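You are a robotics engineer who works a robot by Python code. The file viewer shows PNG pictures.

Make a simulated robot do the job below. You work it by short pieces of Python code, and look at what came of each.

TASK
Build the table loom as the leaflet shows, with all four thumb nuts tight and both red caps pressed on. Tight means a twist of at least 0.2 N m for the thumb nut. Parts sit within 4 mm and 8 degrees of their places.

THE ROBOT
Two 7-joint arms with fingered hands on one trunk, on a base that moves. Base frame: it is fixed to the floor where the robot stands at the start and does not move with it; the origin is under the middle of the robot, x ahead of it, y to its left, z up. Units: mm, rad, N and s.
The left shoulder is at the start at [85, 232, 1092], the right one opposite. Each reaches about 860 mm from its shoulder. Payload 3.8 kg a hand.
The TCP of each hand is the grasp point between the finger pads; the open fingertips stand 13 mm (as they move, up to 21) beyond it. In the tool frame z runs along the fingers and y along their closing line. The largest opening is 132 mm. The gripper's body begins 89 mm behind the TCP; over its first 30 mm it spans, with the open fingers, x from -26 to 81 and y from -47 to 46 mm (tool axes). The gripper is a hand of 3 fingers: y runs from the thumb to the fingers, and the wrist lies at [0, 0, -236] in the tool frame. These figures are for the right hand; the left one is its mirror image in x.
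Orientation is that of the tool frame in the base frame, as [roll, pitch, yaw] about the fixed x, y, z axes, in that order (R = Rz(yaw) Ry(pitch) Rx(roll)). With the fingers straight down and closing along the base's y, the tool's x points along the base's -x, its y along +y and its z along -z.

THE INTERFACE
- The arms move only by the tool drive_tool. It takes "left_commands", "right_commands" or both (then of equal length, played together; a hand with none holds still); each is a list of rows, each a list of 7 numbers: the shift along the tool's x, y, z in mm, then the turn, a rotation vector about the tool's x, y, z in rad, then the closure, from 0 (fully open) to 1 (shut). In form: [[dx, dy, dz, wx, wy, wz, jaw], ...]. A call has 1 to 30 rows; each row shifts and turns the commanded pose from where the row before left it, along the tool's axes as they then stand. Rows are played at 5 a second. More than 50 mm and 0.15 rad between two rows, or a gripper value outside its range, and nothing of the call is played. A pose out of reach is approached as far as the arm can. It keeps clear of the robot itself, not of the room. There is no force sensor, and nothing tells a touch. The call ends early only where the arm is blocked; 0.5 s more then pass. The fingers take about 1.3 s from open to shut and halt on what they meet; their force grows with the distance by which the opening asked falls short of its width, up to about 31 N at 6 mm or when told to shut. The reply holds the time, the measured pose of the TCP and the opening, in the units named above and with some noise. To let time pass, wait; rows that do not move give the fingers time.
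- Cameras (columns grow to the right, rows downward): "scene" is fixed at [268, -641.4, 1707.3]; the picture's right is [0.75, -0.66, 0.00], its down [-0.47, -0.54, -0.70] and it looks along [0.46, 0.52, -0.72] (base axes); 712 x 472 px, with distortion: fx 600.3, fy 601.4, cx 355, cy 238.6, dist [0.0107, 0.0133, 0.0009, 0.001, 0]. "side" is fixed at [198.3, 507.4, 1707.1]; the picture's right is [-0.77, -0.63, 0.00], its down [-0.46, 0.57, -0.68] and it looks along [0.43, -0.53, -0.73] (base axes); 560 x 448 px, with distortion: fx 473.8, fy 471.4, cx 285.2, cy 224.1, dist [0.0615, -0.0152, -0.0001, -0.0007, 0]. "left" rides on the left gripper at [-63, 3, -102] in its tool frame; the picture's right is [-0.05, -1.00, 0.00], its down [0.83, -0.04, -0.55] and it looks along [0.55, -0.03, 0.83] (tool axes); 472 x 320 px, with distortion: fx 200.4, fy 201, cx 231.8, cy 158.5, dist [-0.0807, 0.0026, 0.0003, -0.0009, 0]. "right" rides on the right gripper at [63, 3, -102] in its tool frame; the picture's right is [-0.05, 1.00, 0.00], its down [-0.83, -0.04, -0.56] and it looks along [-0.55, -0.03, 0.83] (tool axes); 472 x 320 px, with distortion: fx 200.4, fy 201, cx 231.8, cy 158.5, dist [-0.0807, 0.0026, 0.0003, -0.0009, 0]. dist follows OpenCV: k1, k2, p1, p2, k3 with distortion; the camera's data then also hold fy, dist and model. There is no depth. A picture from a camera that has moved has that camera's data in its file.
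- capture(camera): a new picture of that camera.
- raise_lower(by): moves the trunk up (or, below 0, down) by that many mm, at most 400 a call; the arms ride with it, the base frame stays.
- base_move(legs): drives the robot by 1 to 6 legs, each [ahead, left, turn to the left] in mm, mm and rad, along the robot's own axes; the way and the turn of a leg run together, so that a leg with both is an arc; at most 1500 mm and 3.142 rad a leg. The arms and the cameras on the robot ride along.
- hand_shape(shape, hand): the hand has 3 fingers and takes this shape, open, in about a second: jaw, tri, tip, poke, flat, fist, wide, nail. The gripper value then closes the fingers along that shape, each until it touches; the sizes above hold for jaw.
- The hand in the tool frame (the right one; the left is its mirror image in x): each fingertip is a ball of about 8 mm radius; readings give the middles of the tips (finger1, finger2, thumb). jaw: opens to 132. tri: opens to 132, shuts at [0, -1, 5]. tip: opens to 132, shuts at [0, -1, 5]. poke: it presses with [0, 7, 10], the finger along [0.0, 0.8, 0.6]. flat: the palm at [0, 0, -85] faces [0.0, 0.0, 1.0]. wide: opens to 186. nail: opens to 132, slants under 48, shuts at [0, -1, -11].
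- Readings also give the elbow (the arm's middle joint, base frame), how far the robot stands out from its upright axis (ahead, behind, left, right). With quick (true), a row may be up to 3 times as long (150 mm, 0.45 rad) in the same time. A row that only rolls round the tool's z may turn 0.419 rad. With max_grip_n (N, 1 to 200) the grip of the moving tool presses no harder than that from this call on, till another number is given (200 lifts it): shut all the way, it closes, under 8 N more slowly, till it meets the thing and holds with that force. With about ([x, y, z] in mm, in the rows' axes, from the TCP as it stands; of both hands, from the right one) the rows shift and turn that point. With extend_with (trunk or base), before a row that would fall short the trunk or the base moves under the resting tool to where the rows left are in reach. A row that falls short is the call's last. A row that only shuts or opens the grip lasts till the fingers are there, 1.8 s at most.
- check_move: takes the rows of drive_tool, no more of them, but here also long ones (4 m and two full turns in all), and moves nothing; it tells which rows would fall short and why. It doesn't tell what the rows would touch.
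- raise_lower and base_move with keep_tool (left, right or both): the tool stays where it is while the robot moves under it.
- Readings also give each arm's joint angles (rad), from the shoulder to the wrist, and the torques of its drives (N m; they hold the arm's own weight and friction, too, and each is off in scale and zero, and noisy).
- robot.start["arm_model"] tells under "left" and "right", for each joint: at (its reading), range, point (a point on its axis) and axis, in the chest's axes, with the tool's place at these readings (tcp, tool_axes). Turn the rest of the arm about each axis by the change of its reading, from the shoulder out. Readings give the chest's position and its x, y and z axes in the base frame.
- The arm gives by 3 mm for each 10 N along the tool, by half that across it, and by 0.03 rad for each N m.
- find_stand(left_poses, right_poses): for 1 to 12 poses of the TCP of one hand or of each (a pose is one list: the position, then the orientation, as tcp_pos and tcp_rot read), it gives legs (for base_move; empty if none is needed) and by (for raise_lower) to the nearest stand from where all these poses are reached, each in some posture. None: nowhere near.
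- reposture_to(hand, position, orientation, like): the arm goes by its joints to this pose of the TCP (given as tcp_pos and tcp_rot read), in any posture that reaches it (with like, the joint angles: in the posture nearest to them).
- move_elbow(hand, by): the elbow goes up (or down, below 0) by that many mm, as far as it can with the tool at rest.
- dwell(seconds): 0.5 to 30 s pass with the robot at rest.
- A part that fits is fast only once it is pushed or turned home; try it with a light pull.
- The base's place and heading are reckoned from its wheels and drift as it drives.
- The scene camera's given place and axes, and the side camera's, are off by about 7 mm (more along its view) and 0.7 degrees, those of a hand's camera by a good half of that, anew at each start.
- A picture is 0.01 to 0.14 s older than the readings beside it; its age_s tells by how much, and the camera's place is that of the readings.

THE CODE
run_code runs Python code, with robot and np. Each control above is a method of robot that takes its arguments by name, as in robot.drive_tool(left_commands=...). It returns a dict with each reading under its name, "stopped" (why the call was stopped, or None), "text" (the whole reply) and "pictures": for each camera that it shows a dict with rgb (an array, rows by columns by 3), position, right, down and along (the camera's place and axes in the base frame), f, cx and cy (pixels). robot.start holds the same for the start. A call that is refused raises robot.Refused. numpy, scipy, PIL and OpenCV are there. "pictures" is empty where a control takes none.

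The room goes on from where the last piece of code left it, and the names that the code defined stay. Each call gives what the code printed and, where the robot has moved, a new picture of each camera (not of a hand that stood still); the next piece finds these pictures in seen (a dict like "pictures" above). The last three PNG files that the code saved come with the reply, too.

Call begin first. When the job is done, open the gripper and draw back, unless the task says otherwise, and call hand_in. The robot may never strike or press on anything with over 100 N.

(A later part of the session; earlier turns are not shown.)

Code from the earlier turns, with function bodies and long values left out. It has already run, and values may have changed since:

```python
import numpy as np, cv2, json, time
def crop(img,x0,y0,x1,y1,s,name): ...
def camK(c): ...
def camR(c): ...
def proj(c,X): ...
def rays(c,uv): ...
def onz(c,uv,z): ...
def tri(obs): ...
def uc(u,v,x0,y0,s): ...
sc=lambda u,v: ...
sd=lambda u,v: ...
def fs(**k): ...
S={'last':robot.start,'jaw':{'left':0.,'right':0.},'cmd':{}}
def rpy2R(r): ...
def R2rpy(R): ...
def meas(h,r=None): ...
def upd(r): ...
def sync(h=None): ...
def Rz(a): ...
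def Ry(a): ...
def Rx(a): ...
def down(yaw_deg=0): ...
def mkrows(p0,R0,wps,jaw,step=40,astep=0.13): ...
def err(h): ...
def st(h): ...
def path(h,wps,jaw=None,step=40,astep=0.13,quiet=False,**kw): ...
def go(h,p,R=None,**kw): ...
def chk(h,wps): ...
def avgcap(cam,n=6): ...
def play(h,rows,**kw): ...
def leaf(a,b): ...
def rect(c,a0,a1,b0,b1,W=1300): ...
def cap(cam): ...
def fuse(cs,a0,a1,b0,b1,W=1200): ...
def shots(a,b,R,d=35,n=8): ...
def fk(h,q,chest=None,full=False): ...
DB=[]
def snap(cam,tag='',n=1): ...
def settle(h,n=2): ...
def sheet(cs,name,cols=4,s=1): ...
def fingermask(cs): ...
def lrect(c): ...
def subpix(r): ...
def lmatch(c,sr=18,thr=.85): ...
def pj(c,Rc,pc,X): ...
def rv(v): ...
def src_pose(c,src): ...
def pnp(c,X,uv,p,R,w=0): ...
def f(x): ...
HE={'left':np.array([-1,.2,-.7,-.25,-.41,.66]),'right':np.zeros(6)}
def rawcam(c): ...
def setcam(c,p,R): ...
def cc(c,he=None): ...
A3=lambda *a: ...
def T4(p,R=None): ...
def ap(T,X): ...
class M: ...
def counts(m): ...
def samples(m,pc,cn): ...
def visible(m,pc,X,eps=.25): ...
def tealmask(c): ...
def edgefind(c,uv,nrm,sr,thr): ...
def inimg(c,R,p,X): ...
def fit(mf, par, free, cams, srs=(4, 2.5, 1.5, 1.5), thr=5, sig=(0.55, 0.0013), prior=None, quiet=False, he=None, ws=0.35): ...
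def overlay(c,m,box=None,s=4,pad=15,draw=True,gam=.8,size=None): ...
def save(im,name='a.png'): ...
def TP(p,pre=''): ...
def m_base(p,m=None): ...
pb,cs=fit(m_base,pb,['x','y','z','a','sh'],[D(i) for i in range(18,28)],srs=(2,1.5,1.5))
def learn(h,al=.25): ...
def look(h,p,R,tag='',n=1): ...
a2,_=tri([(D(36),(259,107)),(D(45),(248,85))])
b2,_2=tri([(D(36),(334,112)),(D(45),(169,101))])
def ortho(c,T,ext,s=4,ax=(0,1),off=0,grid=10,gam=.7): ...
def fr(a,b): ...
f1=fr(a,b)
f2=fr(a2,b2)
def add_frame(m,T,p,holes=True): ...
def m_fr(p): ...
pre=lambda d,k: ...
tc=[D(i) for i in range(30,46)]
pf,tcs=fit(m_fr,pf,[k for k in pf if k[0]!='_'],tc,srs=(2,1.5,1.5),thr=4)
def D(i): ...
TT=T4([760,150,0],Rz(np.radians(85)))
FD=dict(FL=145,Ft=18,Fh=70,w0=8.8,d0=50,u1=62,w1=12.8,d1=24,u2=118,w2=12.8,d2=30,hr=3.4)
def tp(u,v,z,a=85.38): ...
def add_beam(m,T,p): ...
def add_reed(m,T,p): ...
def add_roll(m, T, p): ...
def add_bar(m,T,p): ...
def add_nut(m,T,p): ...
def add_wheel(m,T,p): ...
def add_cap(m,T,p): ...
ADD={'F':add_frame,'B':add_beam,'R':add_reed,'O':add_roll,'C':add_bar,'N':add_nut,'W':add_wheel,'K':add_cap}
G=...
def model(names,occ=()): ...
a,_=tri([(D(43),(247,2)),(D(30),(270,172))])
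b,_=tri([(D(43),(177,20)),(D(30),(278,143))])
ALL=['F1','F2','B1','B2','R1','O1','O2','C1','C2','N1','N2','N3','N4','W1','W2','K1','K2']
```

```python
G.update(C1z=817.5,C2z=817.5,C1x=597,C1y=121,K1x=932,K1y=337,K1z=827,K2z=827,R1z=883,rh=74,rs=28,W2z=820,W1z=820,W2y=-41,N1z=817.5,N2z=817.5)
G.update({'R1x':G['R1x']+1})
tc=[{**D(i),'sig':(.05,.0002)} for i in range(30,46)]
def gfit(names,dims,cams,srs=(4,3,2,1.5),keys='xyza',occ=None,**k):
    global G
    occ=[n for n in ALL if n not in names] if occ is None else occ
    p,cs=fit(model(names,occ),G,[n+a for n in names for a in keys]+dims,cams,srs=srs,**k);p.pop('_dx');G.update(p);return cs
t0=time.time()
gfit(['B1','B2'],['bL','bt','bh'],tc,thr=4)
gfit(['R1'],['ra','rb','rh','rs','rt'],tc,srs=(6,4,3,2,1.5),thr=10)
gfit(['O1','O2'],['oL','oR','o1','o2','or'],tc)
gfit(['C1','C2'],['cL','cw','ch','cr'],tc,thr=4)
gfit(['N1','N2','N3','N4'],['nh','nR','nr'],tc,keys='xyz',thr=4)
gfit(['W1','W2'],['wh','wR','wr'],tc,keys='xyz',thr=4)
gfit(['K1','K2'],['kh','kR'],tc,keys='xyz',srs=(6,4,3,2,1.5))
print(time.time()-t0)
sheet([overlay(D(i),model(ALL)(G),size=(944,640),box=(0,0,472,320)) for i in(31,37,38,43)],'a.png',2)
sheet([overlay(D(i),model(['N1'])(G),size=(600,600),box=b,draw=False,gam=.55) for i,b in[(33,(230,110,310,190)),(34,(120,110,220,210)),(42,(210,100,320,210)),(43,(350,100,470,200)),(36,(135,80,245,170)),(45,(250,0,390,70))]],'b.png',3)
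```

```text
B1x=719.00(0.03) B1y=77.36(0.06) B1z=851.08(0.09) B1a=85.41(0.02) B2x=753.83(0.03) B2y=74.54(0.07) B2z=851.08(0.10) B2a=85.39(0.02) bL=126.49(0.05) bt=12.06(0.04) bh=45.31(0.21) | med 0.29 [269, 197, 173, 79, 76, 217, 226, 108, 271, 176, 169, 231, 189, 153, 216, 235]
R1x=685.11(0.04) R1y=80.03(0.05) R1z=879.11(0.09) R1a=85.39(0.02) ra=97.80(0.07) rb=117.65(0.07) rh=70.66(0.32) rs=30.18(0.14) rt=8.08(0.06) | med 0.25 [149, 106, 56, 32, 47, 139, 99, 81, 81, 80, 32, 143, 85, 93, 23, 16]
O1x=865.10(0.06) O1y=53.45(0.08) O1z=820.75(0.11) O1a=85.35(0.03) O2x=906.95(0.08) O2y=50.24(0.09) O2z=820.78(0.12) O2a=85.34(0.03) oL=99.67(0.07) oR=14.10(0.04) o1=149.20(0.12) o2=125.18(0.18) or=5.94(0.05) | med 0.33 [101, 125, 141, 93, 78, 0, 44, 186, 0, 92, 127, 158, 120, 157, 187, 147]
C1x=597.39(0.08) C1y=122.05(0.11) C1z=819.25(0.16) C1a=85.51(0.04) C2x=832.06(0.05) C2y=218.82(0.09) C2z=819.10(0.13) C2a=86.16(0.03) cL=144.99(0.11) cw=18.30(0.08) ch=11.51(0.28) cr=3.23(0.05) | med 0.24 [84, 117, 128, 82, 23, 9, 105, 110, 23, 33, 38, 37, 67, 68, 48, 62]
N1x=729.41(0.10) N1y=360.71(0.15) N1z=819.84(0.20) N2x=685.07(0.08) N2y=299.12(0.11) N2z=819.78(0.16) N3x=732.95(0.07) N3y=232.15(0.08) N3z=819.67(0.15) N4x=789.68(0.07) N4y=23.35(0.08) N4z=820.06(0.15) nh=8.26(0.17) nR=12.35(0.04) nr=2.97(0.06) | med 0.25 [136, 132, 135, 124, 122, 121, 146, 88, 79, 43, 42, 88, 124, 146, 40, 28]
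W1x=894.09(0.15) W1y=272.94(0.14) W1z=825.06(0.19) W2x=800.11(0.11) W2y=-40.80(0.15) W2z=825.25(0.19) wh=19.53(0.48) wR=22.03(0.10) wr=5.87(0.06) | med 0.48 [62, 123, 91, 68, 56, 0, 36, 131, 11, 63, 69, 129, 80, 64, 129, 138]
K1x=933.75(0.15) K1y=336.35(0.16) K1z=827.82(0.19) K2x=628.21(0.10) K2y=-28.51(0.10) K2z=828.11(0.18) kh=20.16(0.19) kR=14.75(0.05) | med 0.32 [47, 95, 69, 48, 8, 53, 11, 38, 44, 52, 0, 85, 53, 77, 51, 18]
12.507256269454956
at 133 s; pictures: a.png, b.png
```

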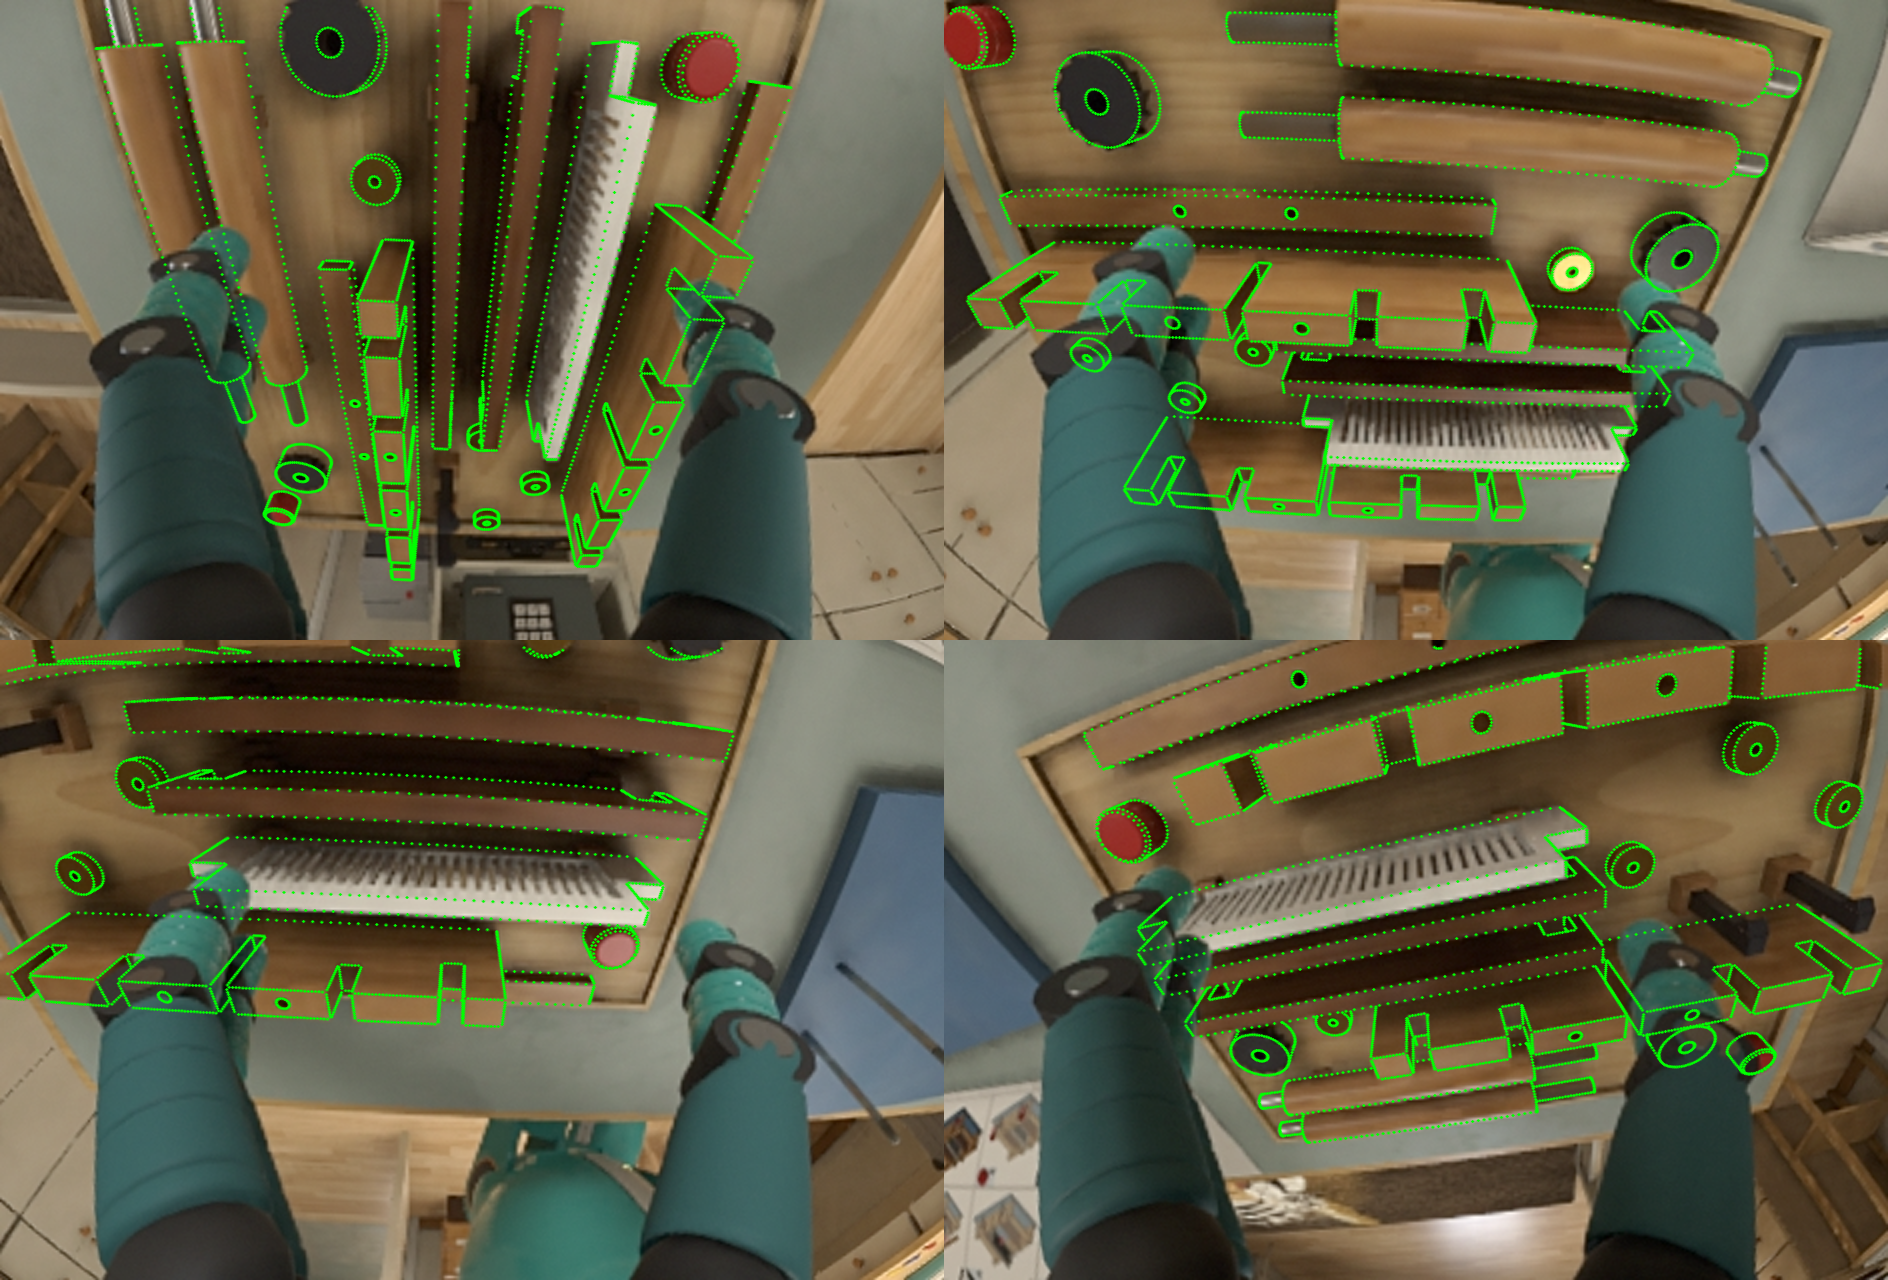

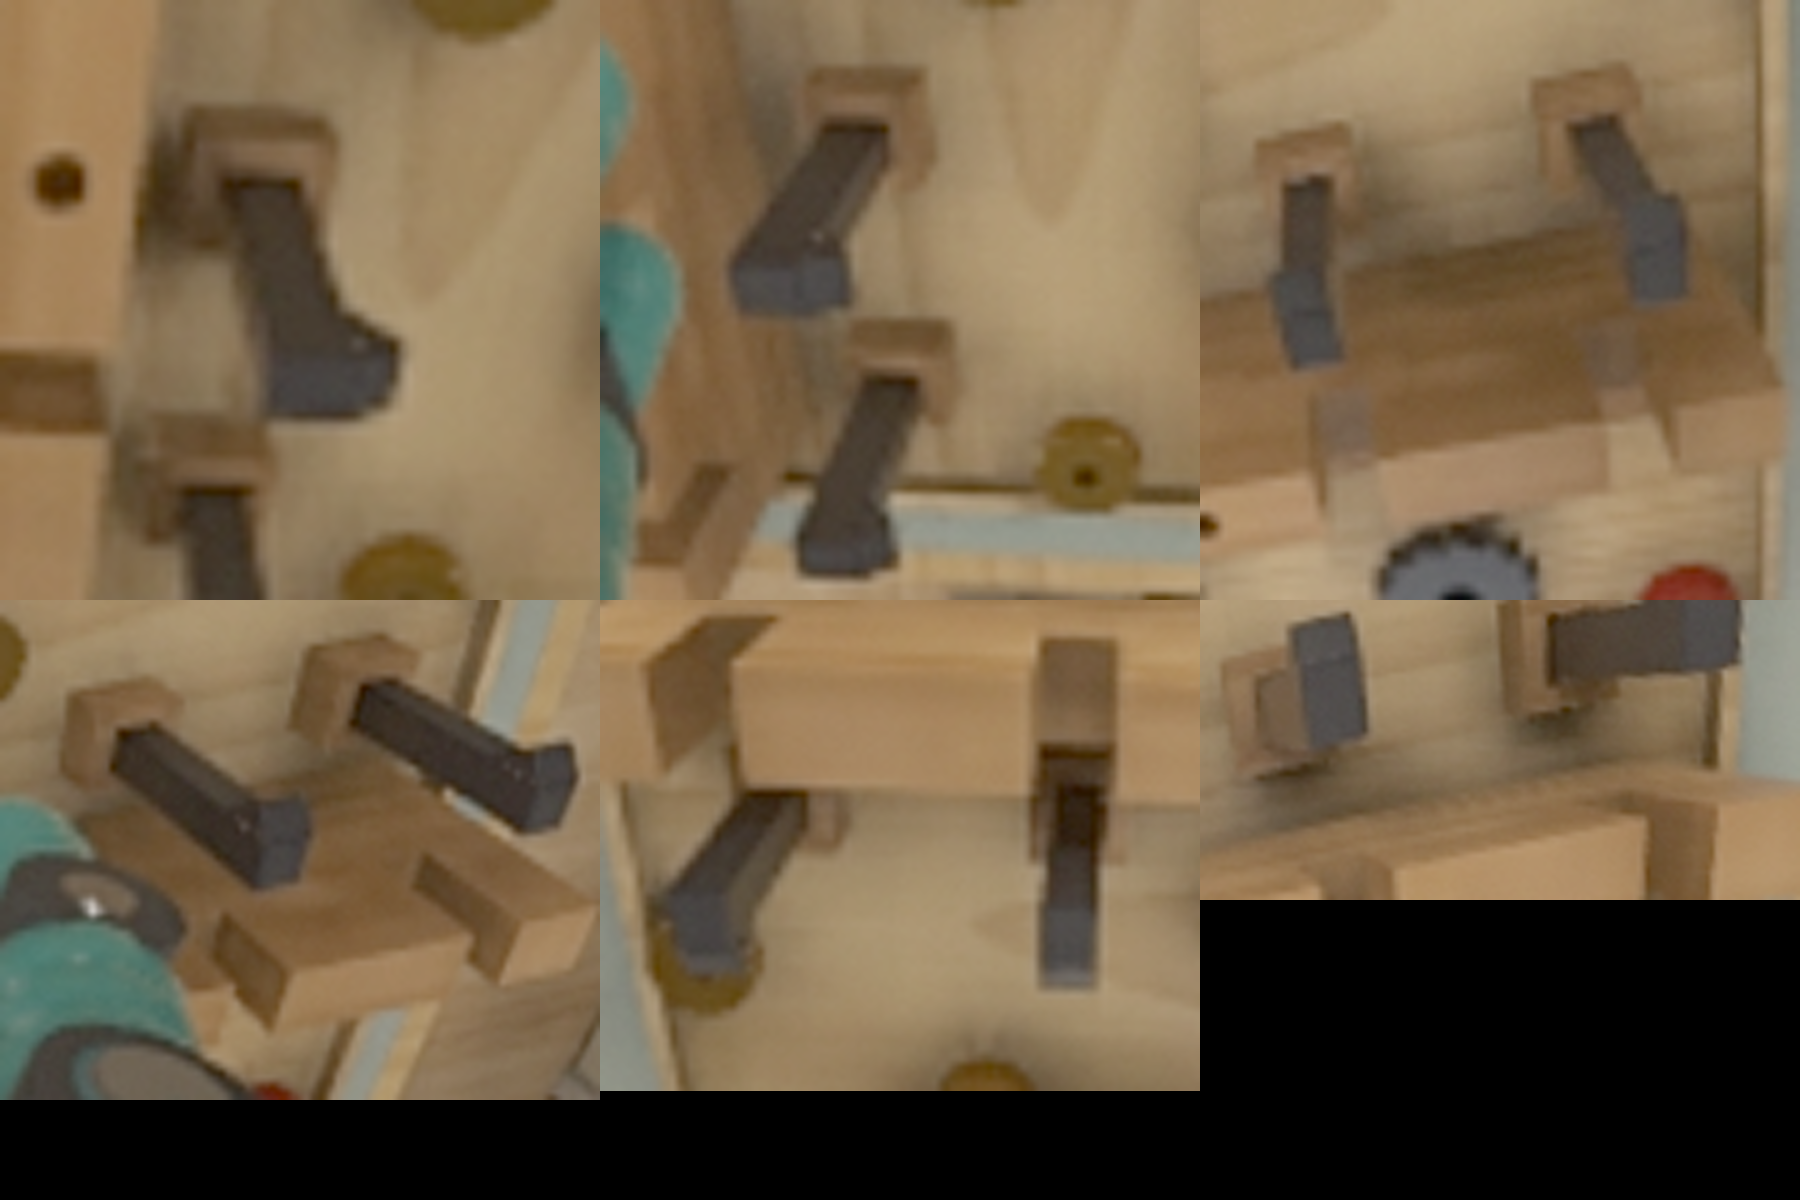

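```python
for n,o in dict(P1=[(34,uc(168,288,120,110,6)),(42,uc(110,340,210,100,5.4545)),(43,uc(280,265,350,100,5))],P2=[(34,uc(228,558,120,110,6)),(42,uc(457,275,210,100,5.4545)),(43,uc(548,208,350,100,5))]).items():
    X,e=tri([(D(i),uv) for i,uv in o]);print(X,e);G.update(pre(dict(x=X[0],y=X[1],z=X[2],a=175.38),n))
def add_pawl(m,T,p):
    w=p['pw']/2;t=p['pt']/2
    m.prism(T,[(-w,-p['pH']),(-w,0),(w,0),(p['pn'],-p['p1']),(p['pn'],-p['p2']),(w,-p['p3']),(w,-p['pH'])],p['pt'],skip=(6,) if p['pH']<55 else ())
    m.sbox(T,(-w,-t,-p['pH']),(w,t,0));m.sbox(T,(w-1,-t,-p['p2']),(p['pn'],t,-p['p1']))
ADD['P']=add_pawl;ALL+=['P1','P2']
G.update(pw=12,pt=10,pH=45,pn=13,p1=2,p2=7,p3=9)
ids=[]
for p,R in [([735,290,905],down(175)),([765,270,905],down(175)),([750,250,905],down(-94+360-10))][:2]+[([755,260,905],down(86)),([755,290,905],down(86)),([765,270,905],down(-4)),([755,270,905],down(-94)),([755,310,905],down(-94))]:
    ids.append(look('left',p,R,'pawl'))
print(ids)
cs=gfit(['F2'],[],[D(i) for i in ids],keys='',srs=(2.5,1.5,1.5))
for c in cs: DB[c['id']]['ref']=(c['position'],camR(c).T)
tc2=[{**D(i),'sig':(.15,.0004)} for i in ids+[33,34,42,43,45]]
gfit(['P1','P2'],['pw','pt','pn','p1','p2','p3'],tc2,thr=5,srs=(3,2,1.5,1.5))
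sheet([overlay(D(i),model(['P1','P2'],['F2'])(G),size=(480,480),gam=.55,pad=10) for i in ids],'a.png',4)
```

```text
[764.79 270.99 872.77] [[-0.2, 0.1], [-0.1, 0.0], [-0.0, -0.2]]
[769.45 332.6  872.97] [[-0.1, 0.2], [-0.1, -0.2], [-0.2, 0.0]]
NOTE ['left hand out of reach, approached as far as the arm can: row 1 (row 1: joint 7 at its end (1 is at the shoulder); short by 38.0 mm and 0.017 rad)']
STOPPED None
[46, 47, 48, 49, 50, 51, 52]
 | med 0.22 [286, 304, 354, 401, 370, 244, 240]
P1x=764.56(0.08) P1y=271.15(0.07) P1z=873.35(0.20) P1a=175.65(0.41) P2x=769.56(0.08) P2y=333.13(0.09) P2z=873.16(0.19) P2a=176.79(0.51) pw=11.81(0.08) pt=9.70(0.08) pn=12.39(0.07) p1=4.46(0.33) p2=4.97(0.36) p3=14.38(0.59) | med 0.3 [95, 90, 81, 86, 115, 87, 88, 103, 102, 94, 117, 58]
at 148 s; pictures: scene, left, side, a.png
```

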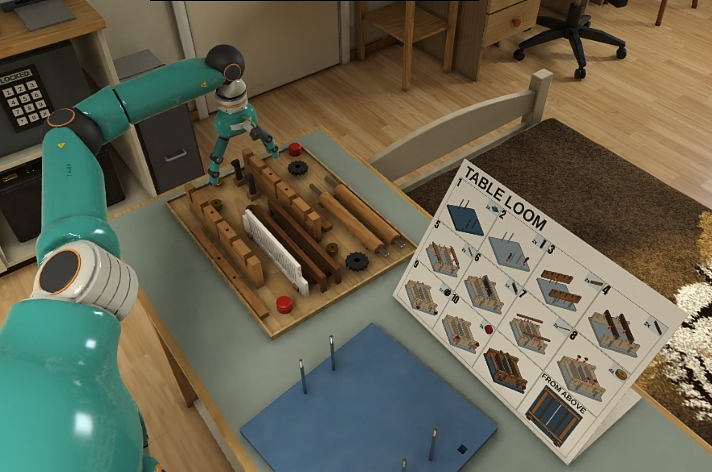

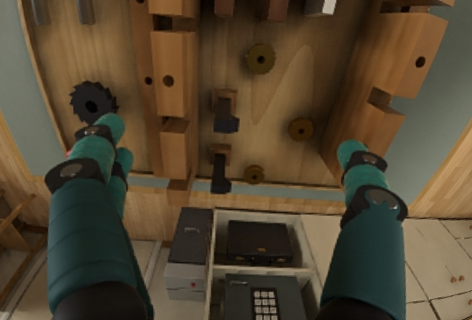

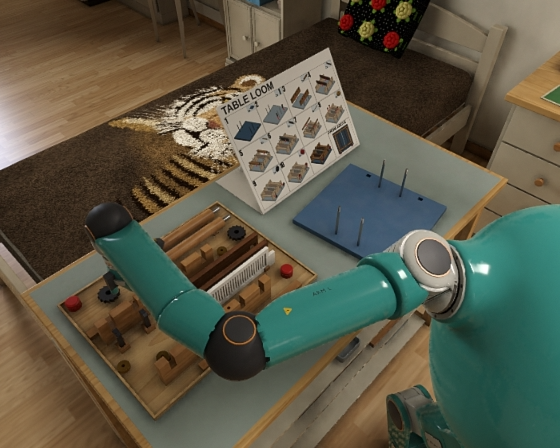

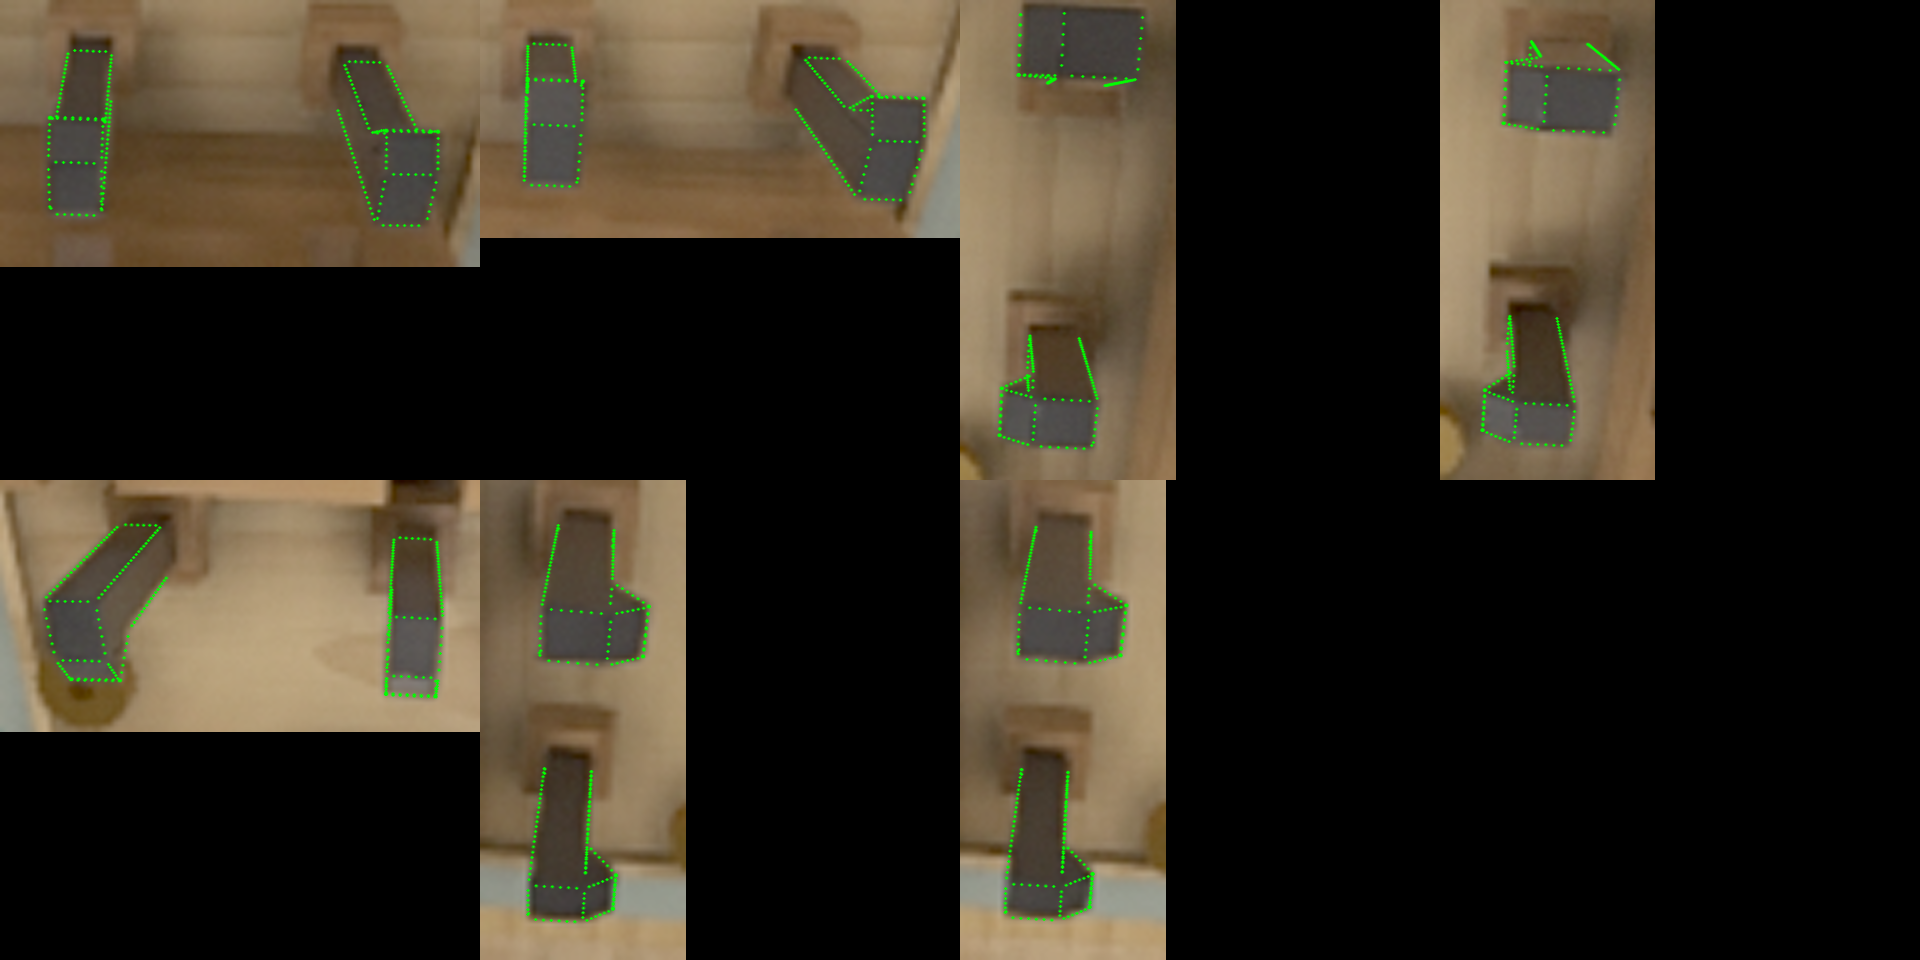

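```python
G.update(pw=12,pt=10,pn=12.5,p1=4.5,p2=5,p3=14,P1a=175.4,P2a=175.4,P1z=873.3,P2z=873.3)
go('left',[700,200,960],down(-4.6));go('left',[540,-60,930],down(-4.6))
def grip(h,j,n=1,**kw):
    r=play(h,[[0,0,0,0,0,0,float(j)]]*n,**kw);return r
def shape(h,s):
    r=upd(robot.hand_shape(shape=s,hand=h));S['jaw'][h]=0.;return r
ims=[];JW={}
for s_ in ['tip','tri','nail','jaw']:
    shape('left',s_);JW[s_]=[]
    for j in [.5,.65,.75,.85,.93,1]:
        r=grip('left',j,2);print(s_,j,r['left_gripper_width'],r['left_fingertips']);JW[s_].append((j,r['left_gripper_width']))
        if j in(.75,.93):
            ims.append(cap('left')['rgb']);c=cap('scene');u,v=proj(c,meas('left')[0]+[0,0,50])[0].astype(int);ims.append(cv2.resize(c['rgb'][v-48:v+48,u-71:u+71],(472,320),interpolation=cv2.INTER_CUBIC))
sheet(ims,'a.png',4)
```

```text
left pos [698.5 199.1 960.4] err [-1.5 -0.9  0.4] [ 0.25 -0.19 -0.07] w 131.9 q [ 2.11  2.45 -1.57  1.82 -1.34  1.7  -1.21] t 150.3
NOTE ['left hand out of reach, approached as far as the arm can: row 8 (row 8: joint 2, 4 at its end (1 is at the shoulder); short by 38.0 mm and 0.0 rad)']
STOPPED None
left pos [560.3 -27.8 933.3] err [0. 0. 0.] [0. 0. 0.] w 131.9 q [ 0.97  2.56 -0.55  2.51 -0.87  1.02 -0.55] t 154.0
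tip 0.5 65.8 [[-12.4, 41.3, 5.1], [12.2, 41.2, 5.6], [-0.1, -42.8, 4.2]]
tip 0.65 45.9 [[-11.9, 30.2, 5.2], [12.2, 30.4, 4.7], [0.5, -31.2, 3.4]]
tip 0.75 32.7 [[-11.7, 23.8, 5.2], [12.1, 24.5, 5.2], [0.1, -24.6, 4.0]]
tip 0.85 17.7 [[-12.5, 17.6, 4.8], [12.5, 18.3, 5.6], [0.1, -17.7, 4.4]]
tip 0.93 7.5 [[-12.4, 7.9, 2.8], [11.5, 7.9, 2.8], [-0.1, -6.0, 0.2]]
tip 1 0.0 [[-12.3, 0.3, 1.4], [12.4, -0.6, 2.7], [0.1, 1.0, -0.2]]
tri 0.5 65.7 [[-12.5, 41.0, 5.1], [11.5, 41.2, 5.6], [0.1, -42.1, 3.9]]
tri 0.65 46.3 [[-11.7, 31.4, 5.0], [11.4, 30.9, 5.4], [0.2, -32.2, 4.0]]
tri 0.75 34.5 [[-12.0, 24.1, 5.2], [12.7, 24.1, 5.3], [-0.4, -25.6, 4.0]]
tri 0.85 19.3 [[-12.4, 17.3, 4.9], [12.2, 16.8, 4.7], [0.0, -19.8, 3.5]]
tri 0.93 7.4 [[-11.8, 12.4, 5.4], [12.1, 12.0, 5.2], [0.2, -13.3, 4.3]]
tri 1 0.1 [[-11.7, 1.3, 2.6], [12.0, 0.9, 2.8], [-0.1, 0.5, -0.2]]
nail 0.5 66.3 [[-11.8, 40.7, 1.1], [12.2, 41.0, 0.8], [0.5, -42.6, 0.7]]
nail 0.65 47.3 [[-11.8, 29.9, -11.1], [12.2, 30.5, -10.9], [0.0, -32.2, -11.0]]
nail 0.75 32.0 [[-12.2, 23.7, -11.2], [12.2, 23.6, -10.9], [0.1, -24.8, -12.7]]
nail 0.85 19.3 [[-12.3, 17.1, -11.1], [11.8, 16.7, -10.8], [-0.3, -19.5, -12.7]]
nail 0.93 8.4 [[-12.4, 12.1, -11.5], [11.8, 12.2, -11.1], [0.7, -12.7, -11.8]]
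nail 1 0.0 [[-12.0, 1.2, -13.7], [12.3, 0.9, -14.6], [-0.1, -1.2, -15.9]]
jaw 0.5 66.4 [[-12.5, 40.5, 4.7], [12.9, 40.9, 5.5], [0.7, -42.4, 4.5]]
jaw 0.65 45.4 [[-11.8, 31.2, 5.0], [11.9, 30.4, 4.6], [0.7, -32.4, 3.7]]
jaw 0.75 27.7 [[-12.0, 18.7, 3.7], [12.3, 19.5, 4.3], [-0.6, -18.1, 2.2]]
jaw 0.85 17.8 [[-12.5, 16.0, 4.9], [12.1, 15.9, 5.3], [0.1, -16.5, 4.2]]
jaw 0.93 9.6 [[-10.9, 11.8, 4.5], [12.3, 11.8, 5.3], [-0.2, -14.3, 4.7]]
jaw 1 0.0 [[-11.9, 2.1, 3.1], [12.9, 2.0, 2.7], [0.6, -0.5, 1.2]]
at 189 s; pictures: scene, left, side, a.png
```

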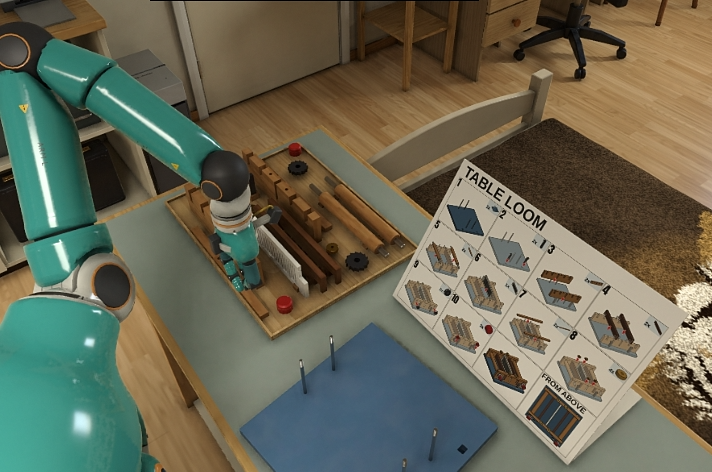

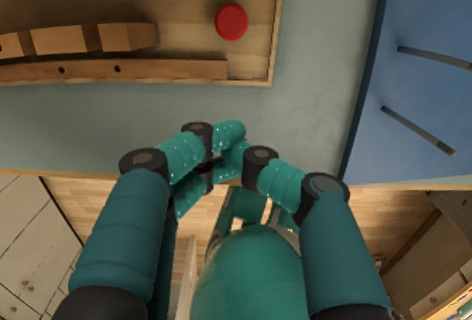

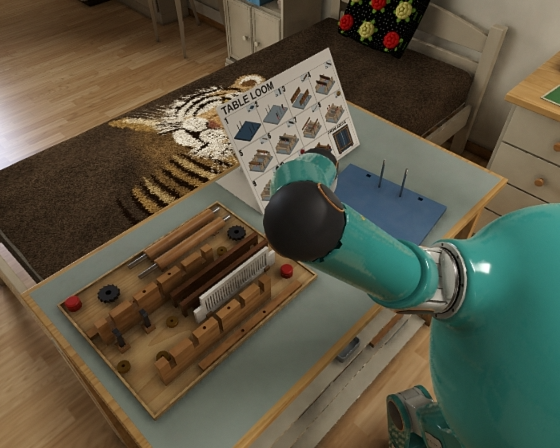

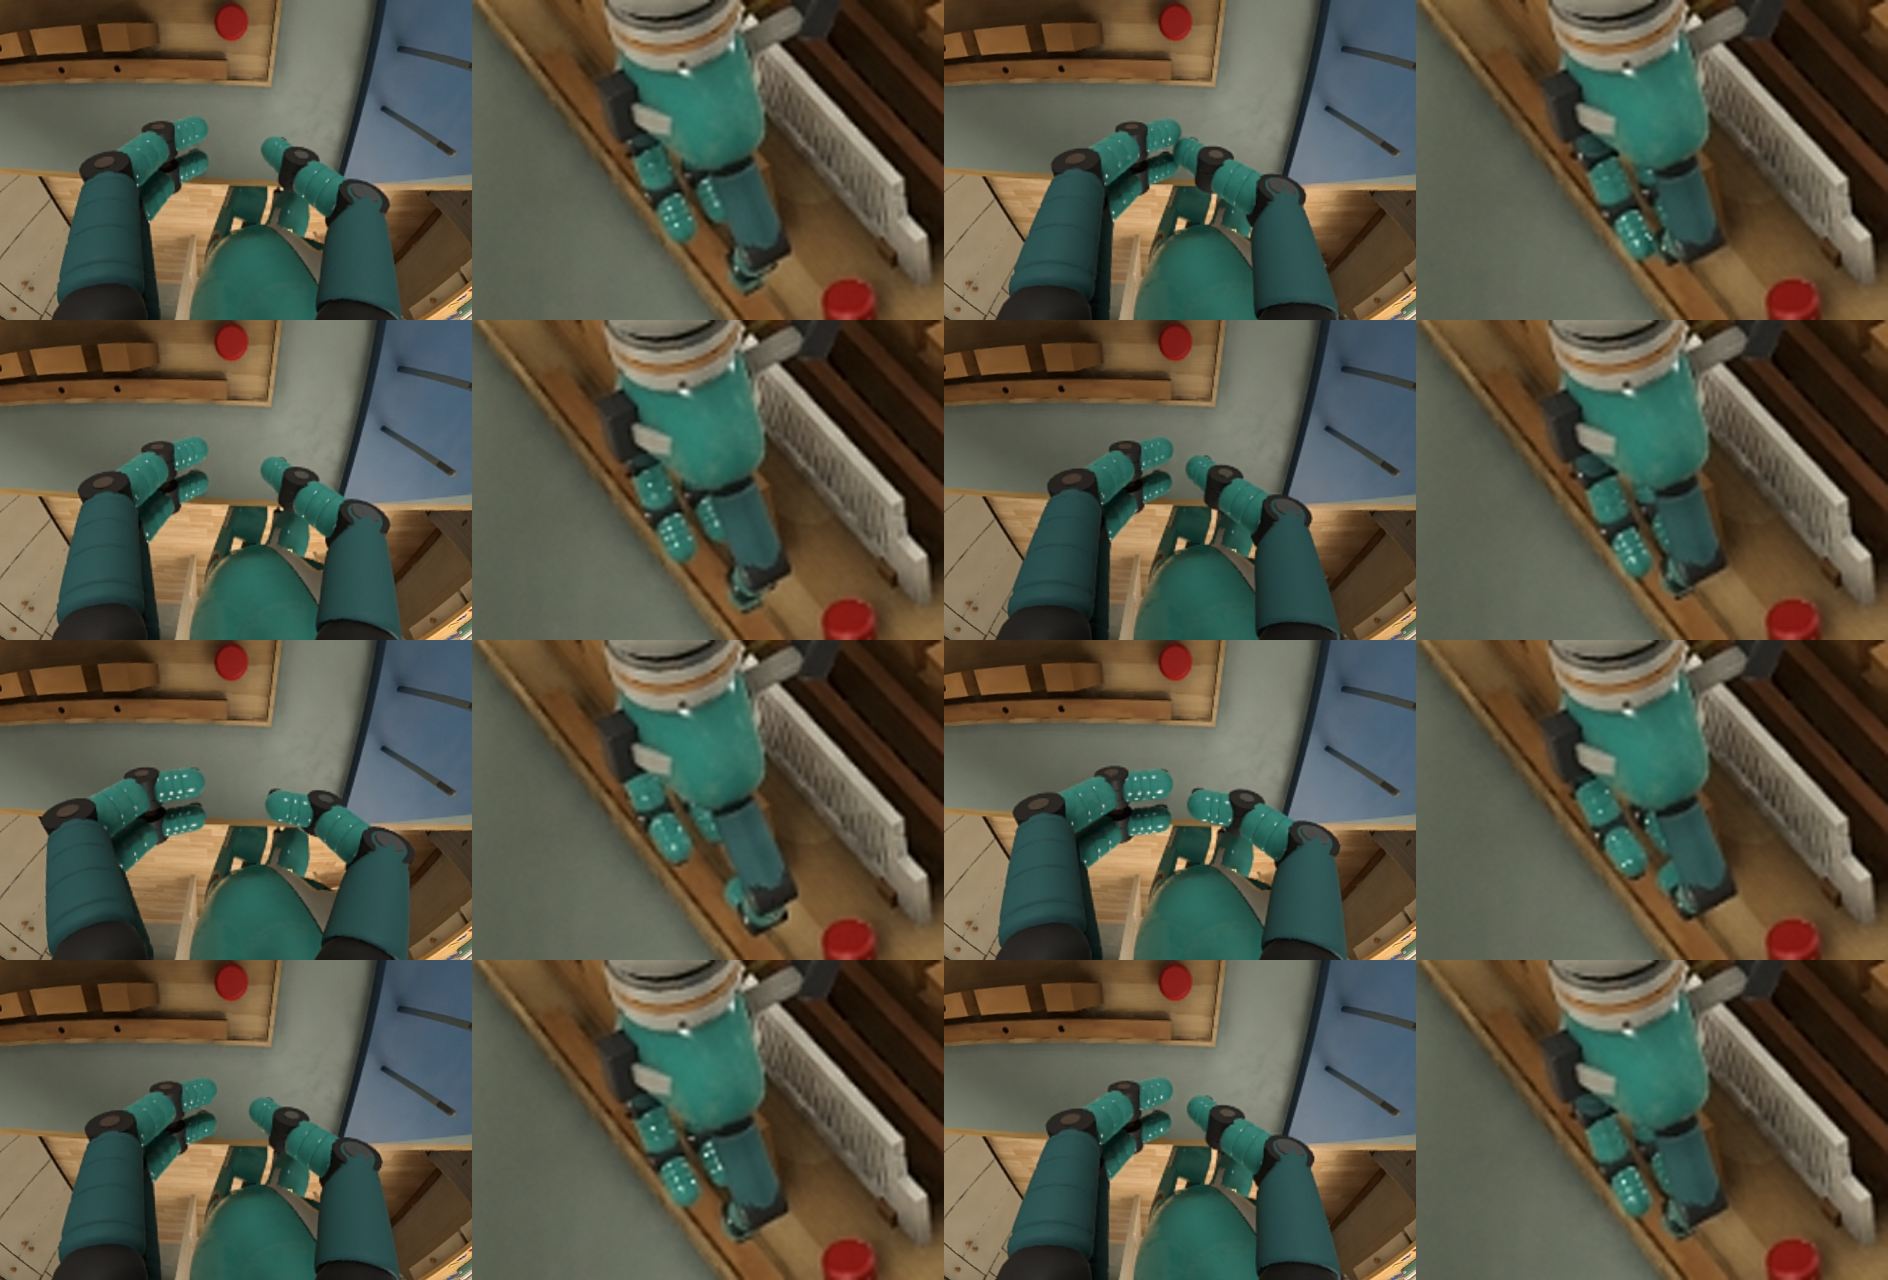

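```python
grip('left',0)
go('left',[640,-60,980],down(-4.6));go('left',[660,40,980],down(-4.6))
go('right',[400,-520,1020],down(0))
ids=[]
for p,y in [([500,-400,960],0),([520,-380,960],50),([560,-420,960],90),([540,-330,960],130),([540,-330,960],90),([540,-330,960],0),([560,-300,960],-50),([560,-340,960],-90),([560,-280,950],-130)]:
    ids.append(look('right',p,down(y),'baseR'));st('right')
print(ids)
p1,cs=fit(m_base,pb,['x','y','z','a'],[D(i) for i in ids],srs=(10,7,4,2.5,1.5,1.5),he='right',thr=4)
sheet([overlay(c,m_base(p1),size=(630,430),box=(0,0,472,320)) for c in cs],'a.png',3)
```

```text
left pos [637.4 -58.  979.1] err [-2.6  2.  -0.9] [-0.02  0.12  0.27] w 131.4 q [ 0.9   2.21 -0.25  2.16 -0.98  1.42 -0.44] t 191.8
left pos [659.1  40.7 979.7] err [-0.9  0.7 -0.3] [-0.02  0.12  0.27] w 131.4 q [ 1.27  2.42 -0.84  2.12 -0.96  1.37 -0.83] t 193.0
right pos [ 398.4 -521.1 1019.7] err [-1.6 -1.1 -0.3] [0.03 0.11 0.09] w 132.0 q [ 2.12  1.21 -1.07  1.97  1.96 -1.81 -0.86] t 194.8
right pos [ 500.3 -400.7  961.2] err [ 0.23 -0.53  0.9 ] [ 0.03 -0.   -0.03] w 132.0 q [ 2.18  0.75 -1.22  1.75  1.82 -1.68 -0.67] t 196.7
right pos [ 519.7 -380.4  961.6] err [-0.22 -0.3   1.2 ] [0.07 0.09 0.13] w 132.0 q [ 2.16  0.65 -1.18  1.66  1.77 -1.72 -1.54] t 198.9
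right pos [ 560.1 -419.8  960.6] err [0.08 0.15 0.45] [-0.13 -0.11  0.16] w 132.0 q [ 2.12  0.62 -1.15  1.47  1.69 -1.77 -2.42] t 200.7
right pos [ 540.5 -327.9  959.8] err [ 0.37  1.57 -0.15] [-0.11 -0.    0.07] w 132.0 q [ 2.16  0.47 -1.12  1.55  1.71 -1.78 -2.88] t 202.6
right pos [ 539.5 -331.1  959.7] err [-0.37 -0.83 -0.22] [-0.    0.07  0.03] w 132.0 q [ 2.16  0.48 -1.15  1.55  1.72 -1.75 -2.18] t 204.4
right pos [ 539.8 -331.1  959.7] err [-0.15 -0.82 -0.23] [-0.15  0.   -0.15] w 132.0 q [ 2.23  0.51 -1.24  1.55  1.79 -1.67 -0.63] t 207.7
right pos [ 560.7 -299.4  958.7] err [ 0.53  0.45 -0.97] [-0.02 -0.11 -0.13] w 132.0 q [ 2.29  0.41 -1.3   1.43  1.82 -1.62  0.22] t 209.9
right pos [ 559.8 -340.3  960.4] err [-0.15 -0.22  0.3 ] [-0.09 -0.15  0.01] w 132.0 q [ 2.28  0.5  -1.35  1.46  1.84 -1.6   0.85] t 211.7
right pos [ 560.3 -279.3  952. ] err [0.23 0.52 1.5 ] [ 0.09 -0.22  0.19] w 132.0 q [ 2.35  0.38 -1.4   1.43  1.89 -1.53  1.63] t 213.7
[53, 54, 55, 56, 57, 58, 59, 60, 61]
x=578.49(0.27) y=-308.99(0.27) z=818.11(2.99) a=2.07(0.29) | med 0.2 [212, 232, 263, 152, 158, 193, 197, 151, 164]
he [ 2.2  -0.37 -0.21  0.35  0.6   0.35] [0.53 1.66 2.49 0.07 0.29 0.42]
at 214 s; pictures: scene, right, left, side, a.png
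```

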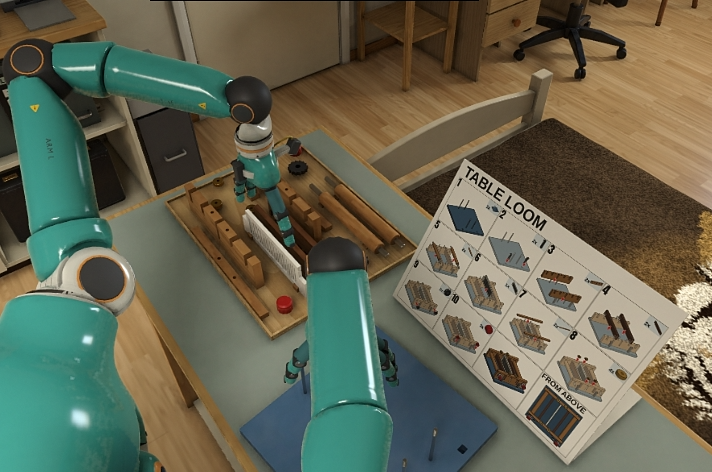

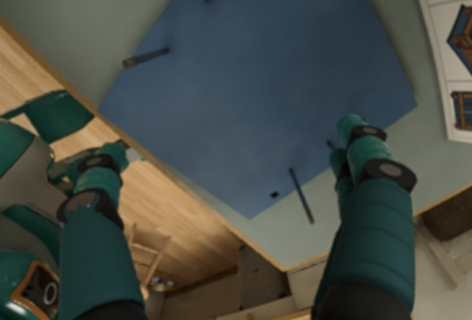

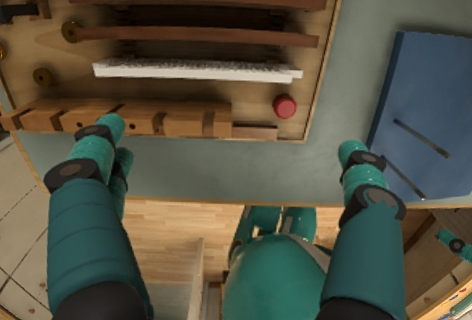

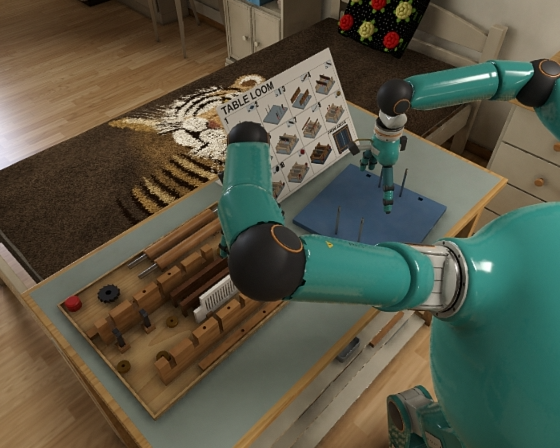

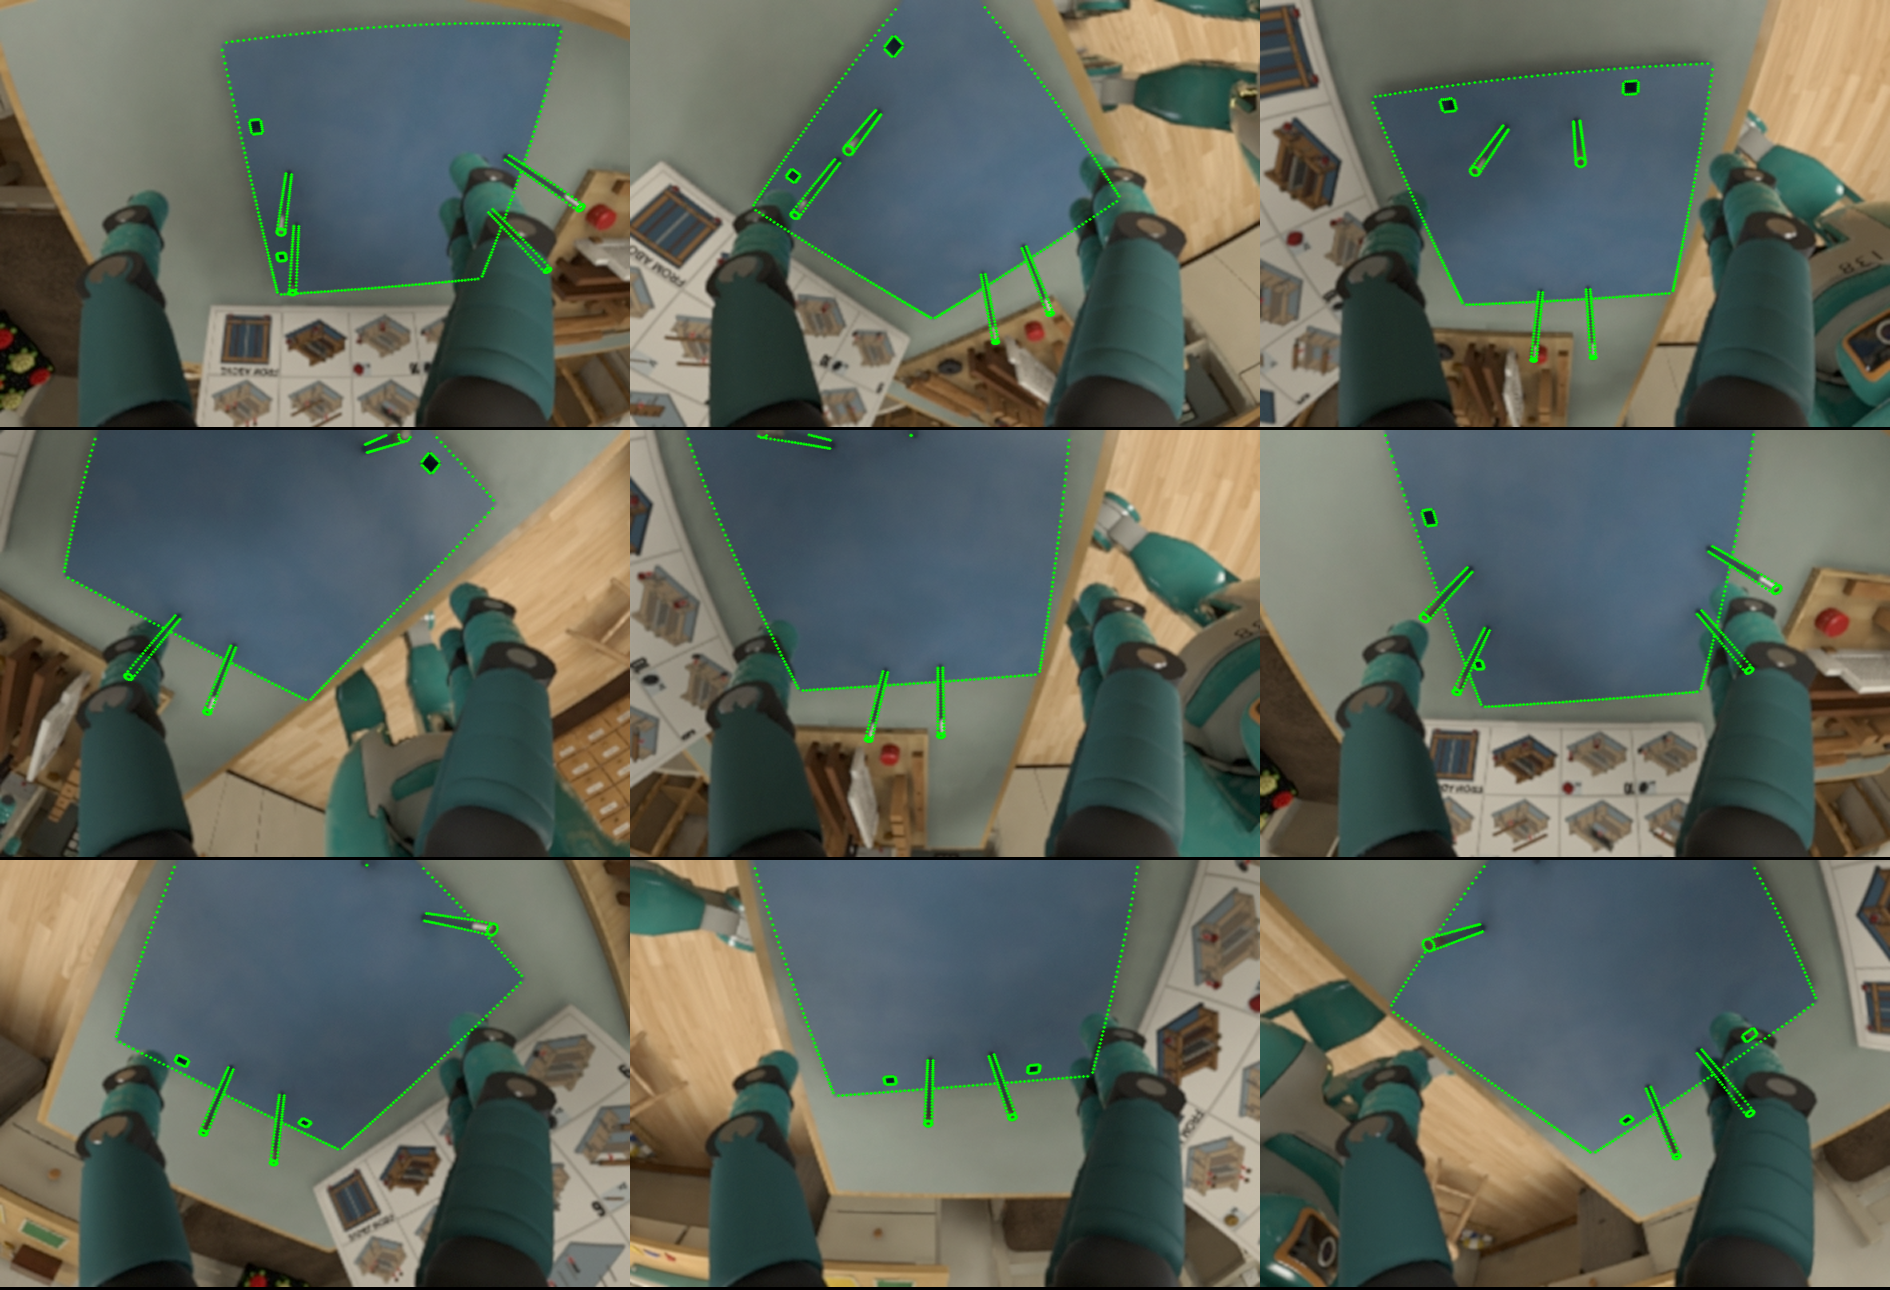

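```python
p1['z']=819
p1,cs=fit(m_base,p1,['x','y','a'],[D(i) for i in ids],srs=(10,7,4,2.5,1.5,1.5),he='right',thr=4);HE['right']=p1['_dx'][-6:].copy()
go('right',[540,-440,990],down(90));go('right',[560,-420,980],Rx(.9)@down(90))
path('left',[([680,-100,990],down(40)),([570,-320,980],down(90))])
ims=[]
for s_ in ['jaw','nail']:
    shape('left',s_)
    for j in [.6,.8,.9]:
        r=grip('left',j,3);c=cc(snap('right','fing'));print(r['left_gripper_width'],r['left_fingertips'])
        pl,Rl=meas('left');ims.append(ortho(c,T4(pl,Rl@np.diag([-1,1,-1])),(-80,80,-25,75),4,(1,2),off=-6,gam=.6))
sheet(ims,'a.png',3)
```

```text
x=578.50(0.27) y=-309.00(0.27) a=2.06(0.29) | med 0.2 [214, 232, 263, 152, 158, 193, 196, 151, 163]
he [ 2.24  0.12 -0.94  0.35  0.58  0.37] [0.53 0.25 0.2  0.07 0.29 0.42]
NOTE ['right hand out of reach, approached as far as the arm can: row 18 (row 18: joint 1, 5, 7 at its end (1 is at the shoulder); short by 8.0 mm and 0.14 rad)']
STOPPED None
right pos [ 544.3 -425.9  985.2] err [0. 0. 0.] [0. 0. 0.] w 132.0 q [ 2.95  0.47 -2.44  1.5   2.82 -1.07  3.03] t 217.6
NOTE ['right hand out of reach, approached as far as the arm can: row 4 (row 4: joint 5, 7 at its end (1 is at the shoulder); short by 2.0 mm and 0.052 rad)']
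STOPPED None
right pos [ 551.7 -424.4  982.6] err [0. 0. 0.] [0. 0. 0.] w 132.0 q [ 2.69  0.68 -2.23  1.37  2.88 -1.19  3.  ] t 218.9
left pos [ 569.5 -323.   978. ] err [-0.5 -3.  -2. ] [ 0.29 -0.38  0.1 ] w 131.4 q [ 2.    1.02 -1.06  1.9  -1.34  1.79  1.98] t 221.9
52.5 [[-12.2, 33.6, 4.6], [12.2, 34.1, 4.9], [-0.5, -35.8, 4.0]]
26.5 [[-12.4, 21.1, 4.7], [12.0, 20.7, 4.6], [0.0, -21.7, 3.9]]
13.8 [[-11.3, 13.9, 4.9], [12.1, 14.5, 5.7], [0.4, -15.6, 4.3]]
52.4 [[-11.6, 34.0, -8.0], [11.9, 34.7, -8.9], [0.0, -35.4, -9.5]]
25.4 [[-11.9, 20.1, -10.6], [12.2, 20.2, -11.2], [0.0, -21.8, -12.8]]
12.4 [[-11.9, 14.3, -10.3], [12.1, 13.8, -11.6], [0.1, -15.2, -12.5]]
at 234 s; pictures: scene, right, left, side, a.png
```

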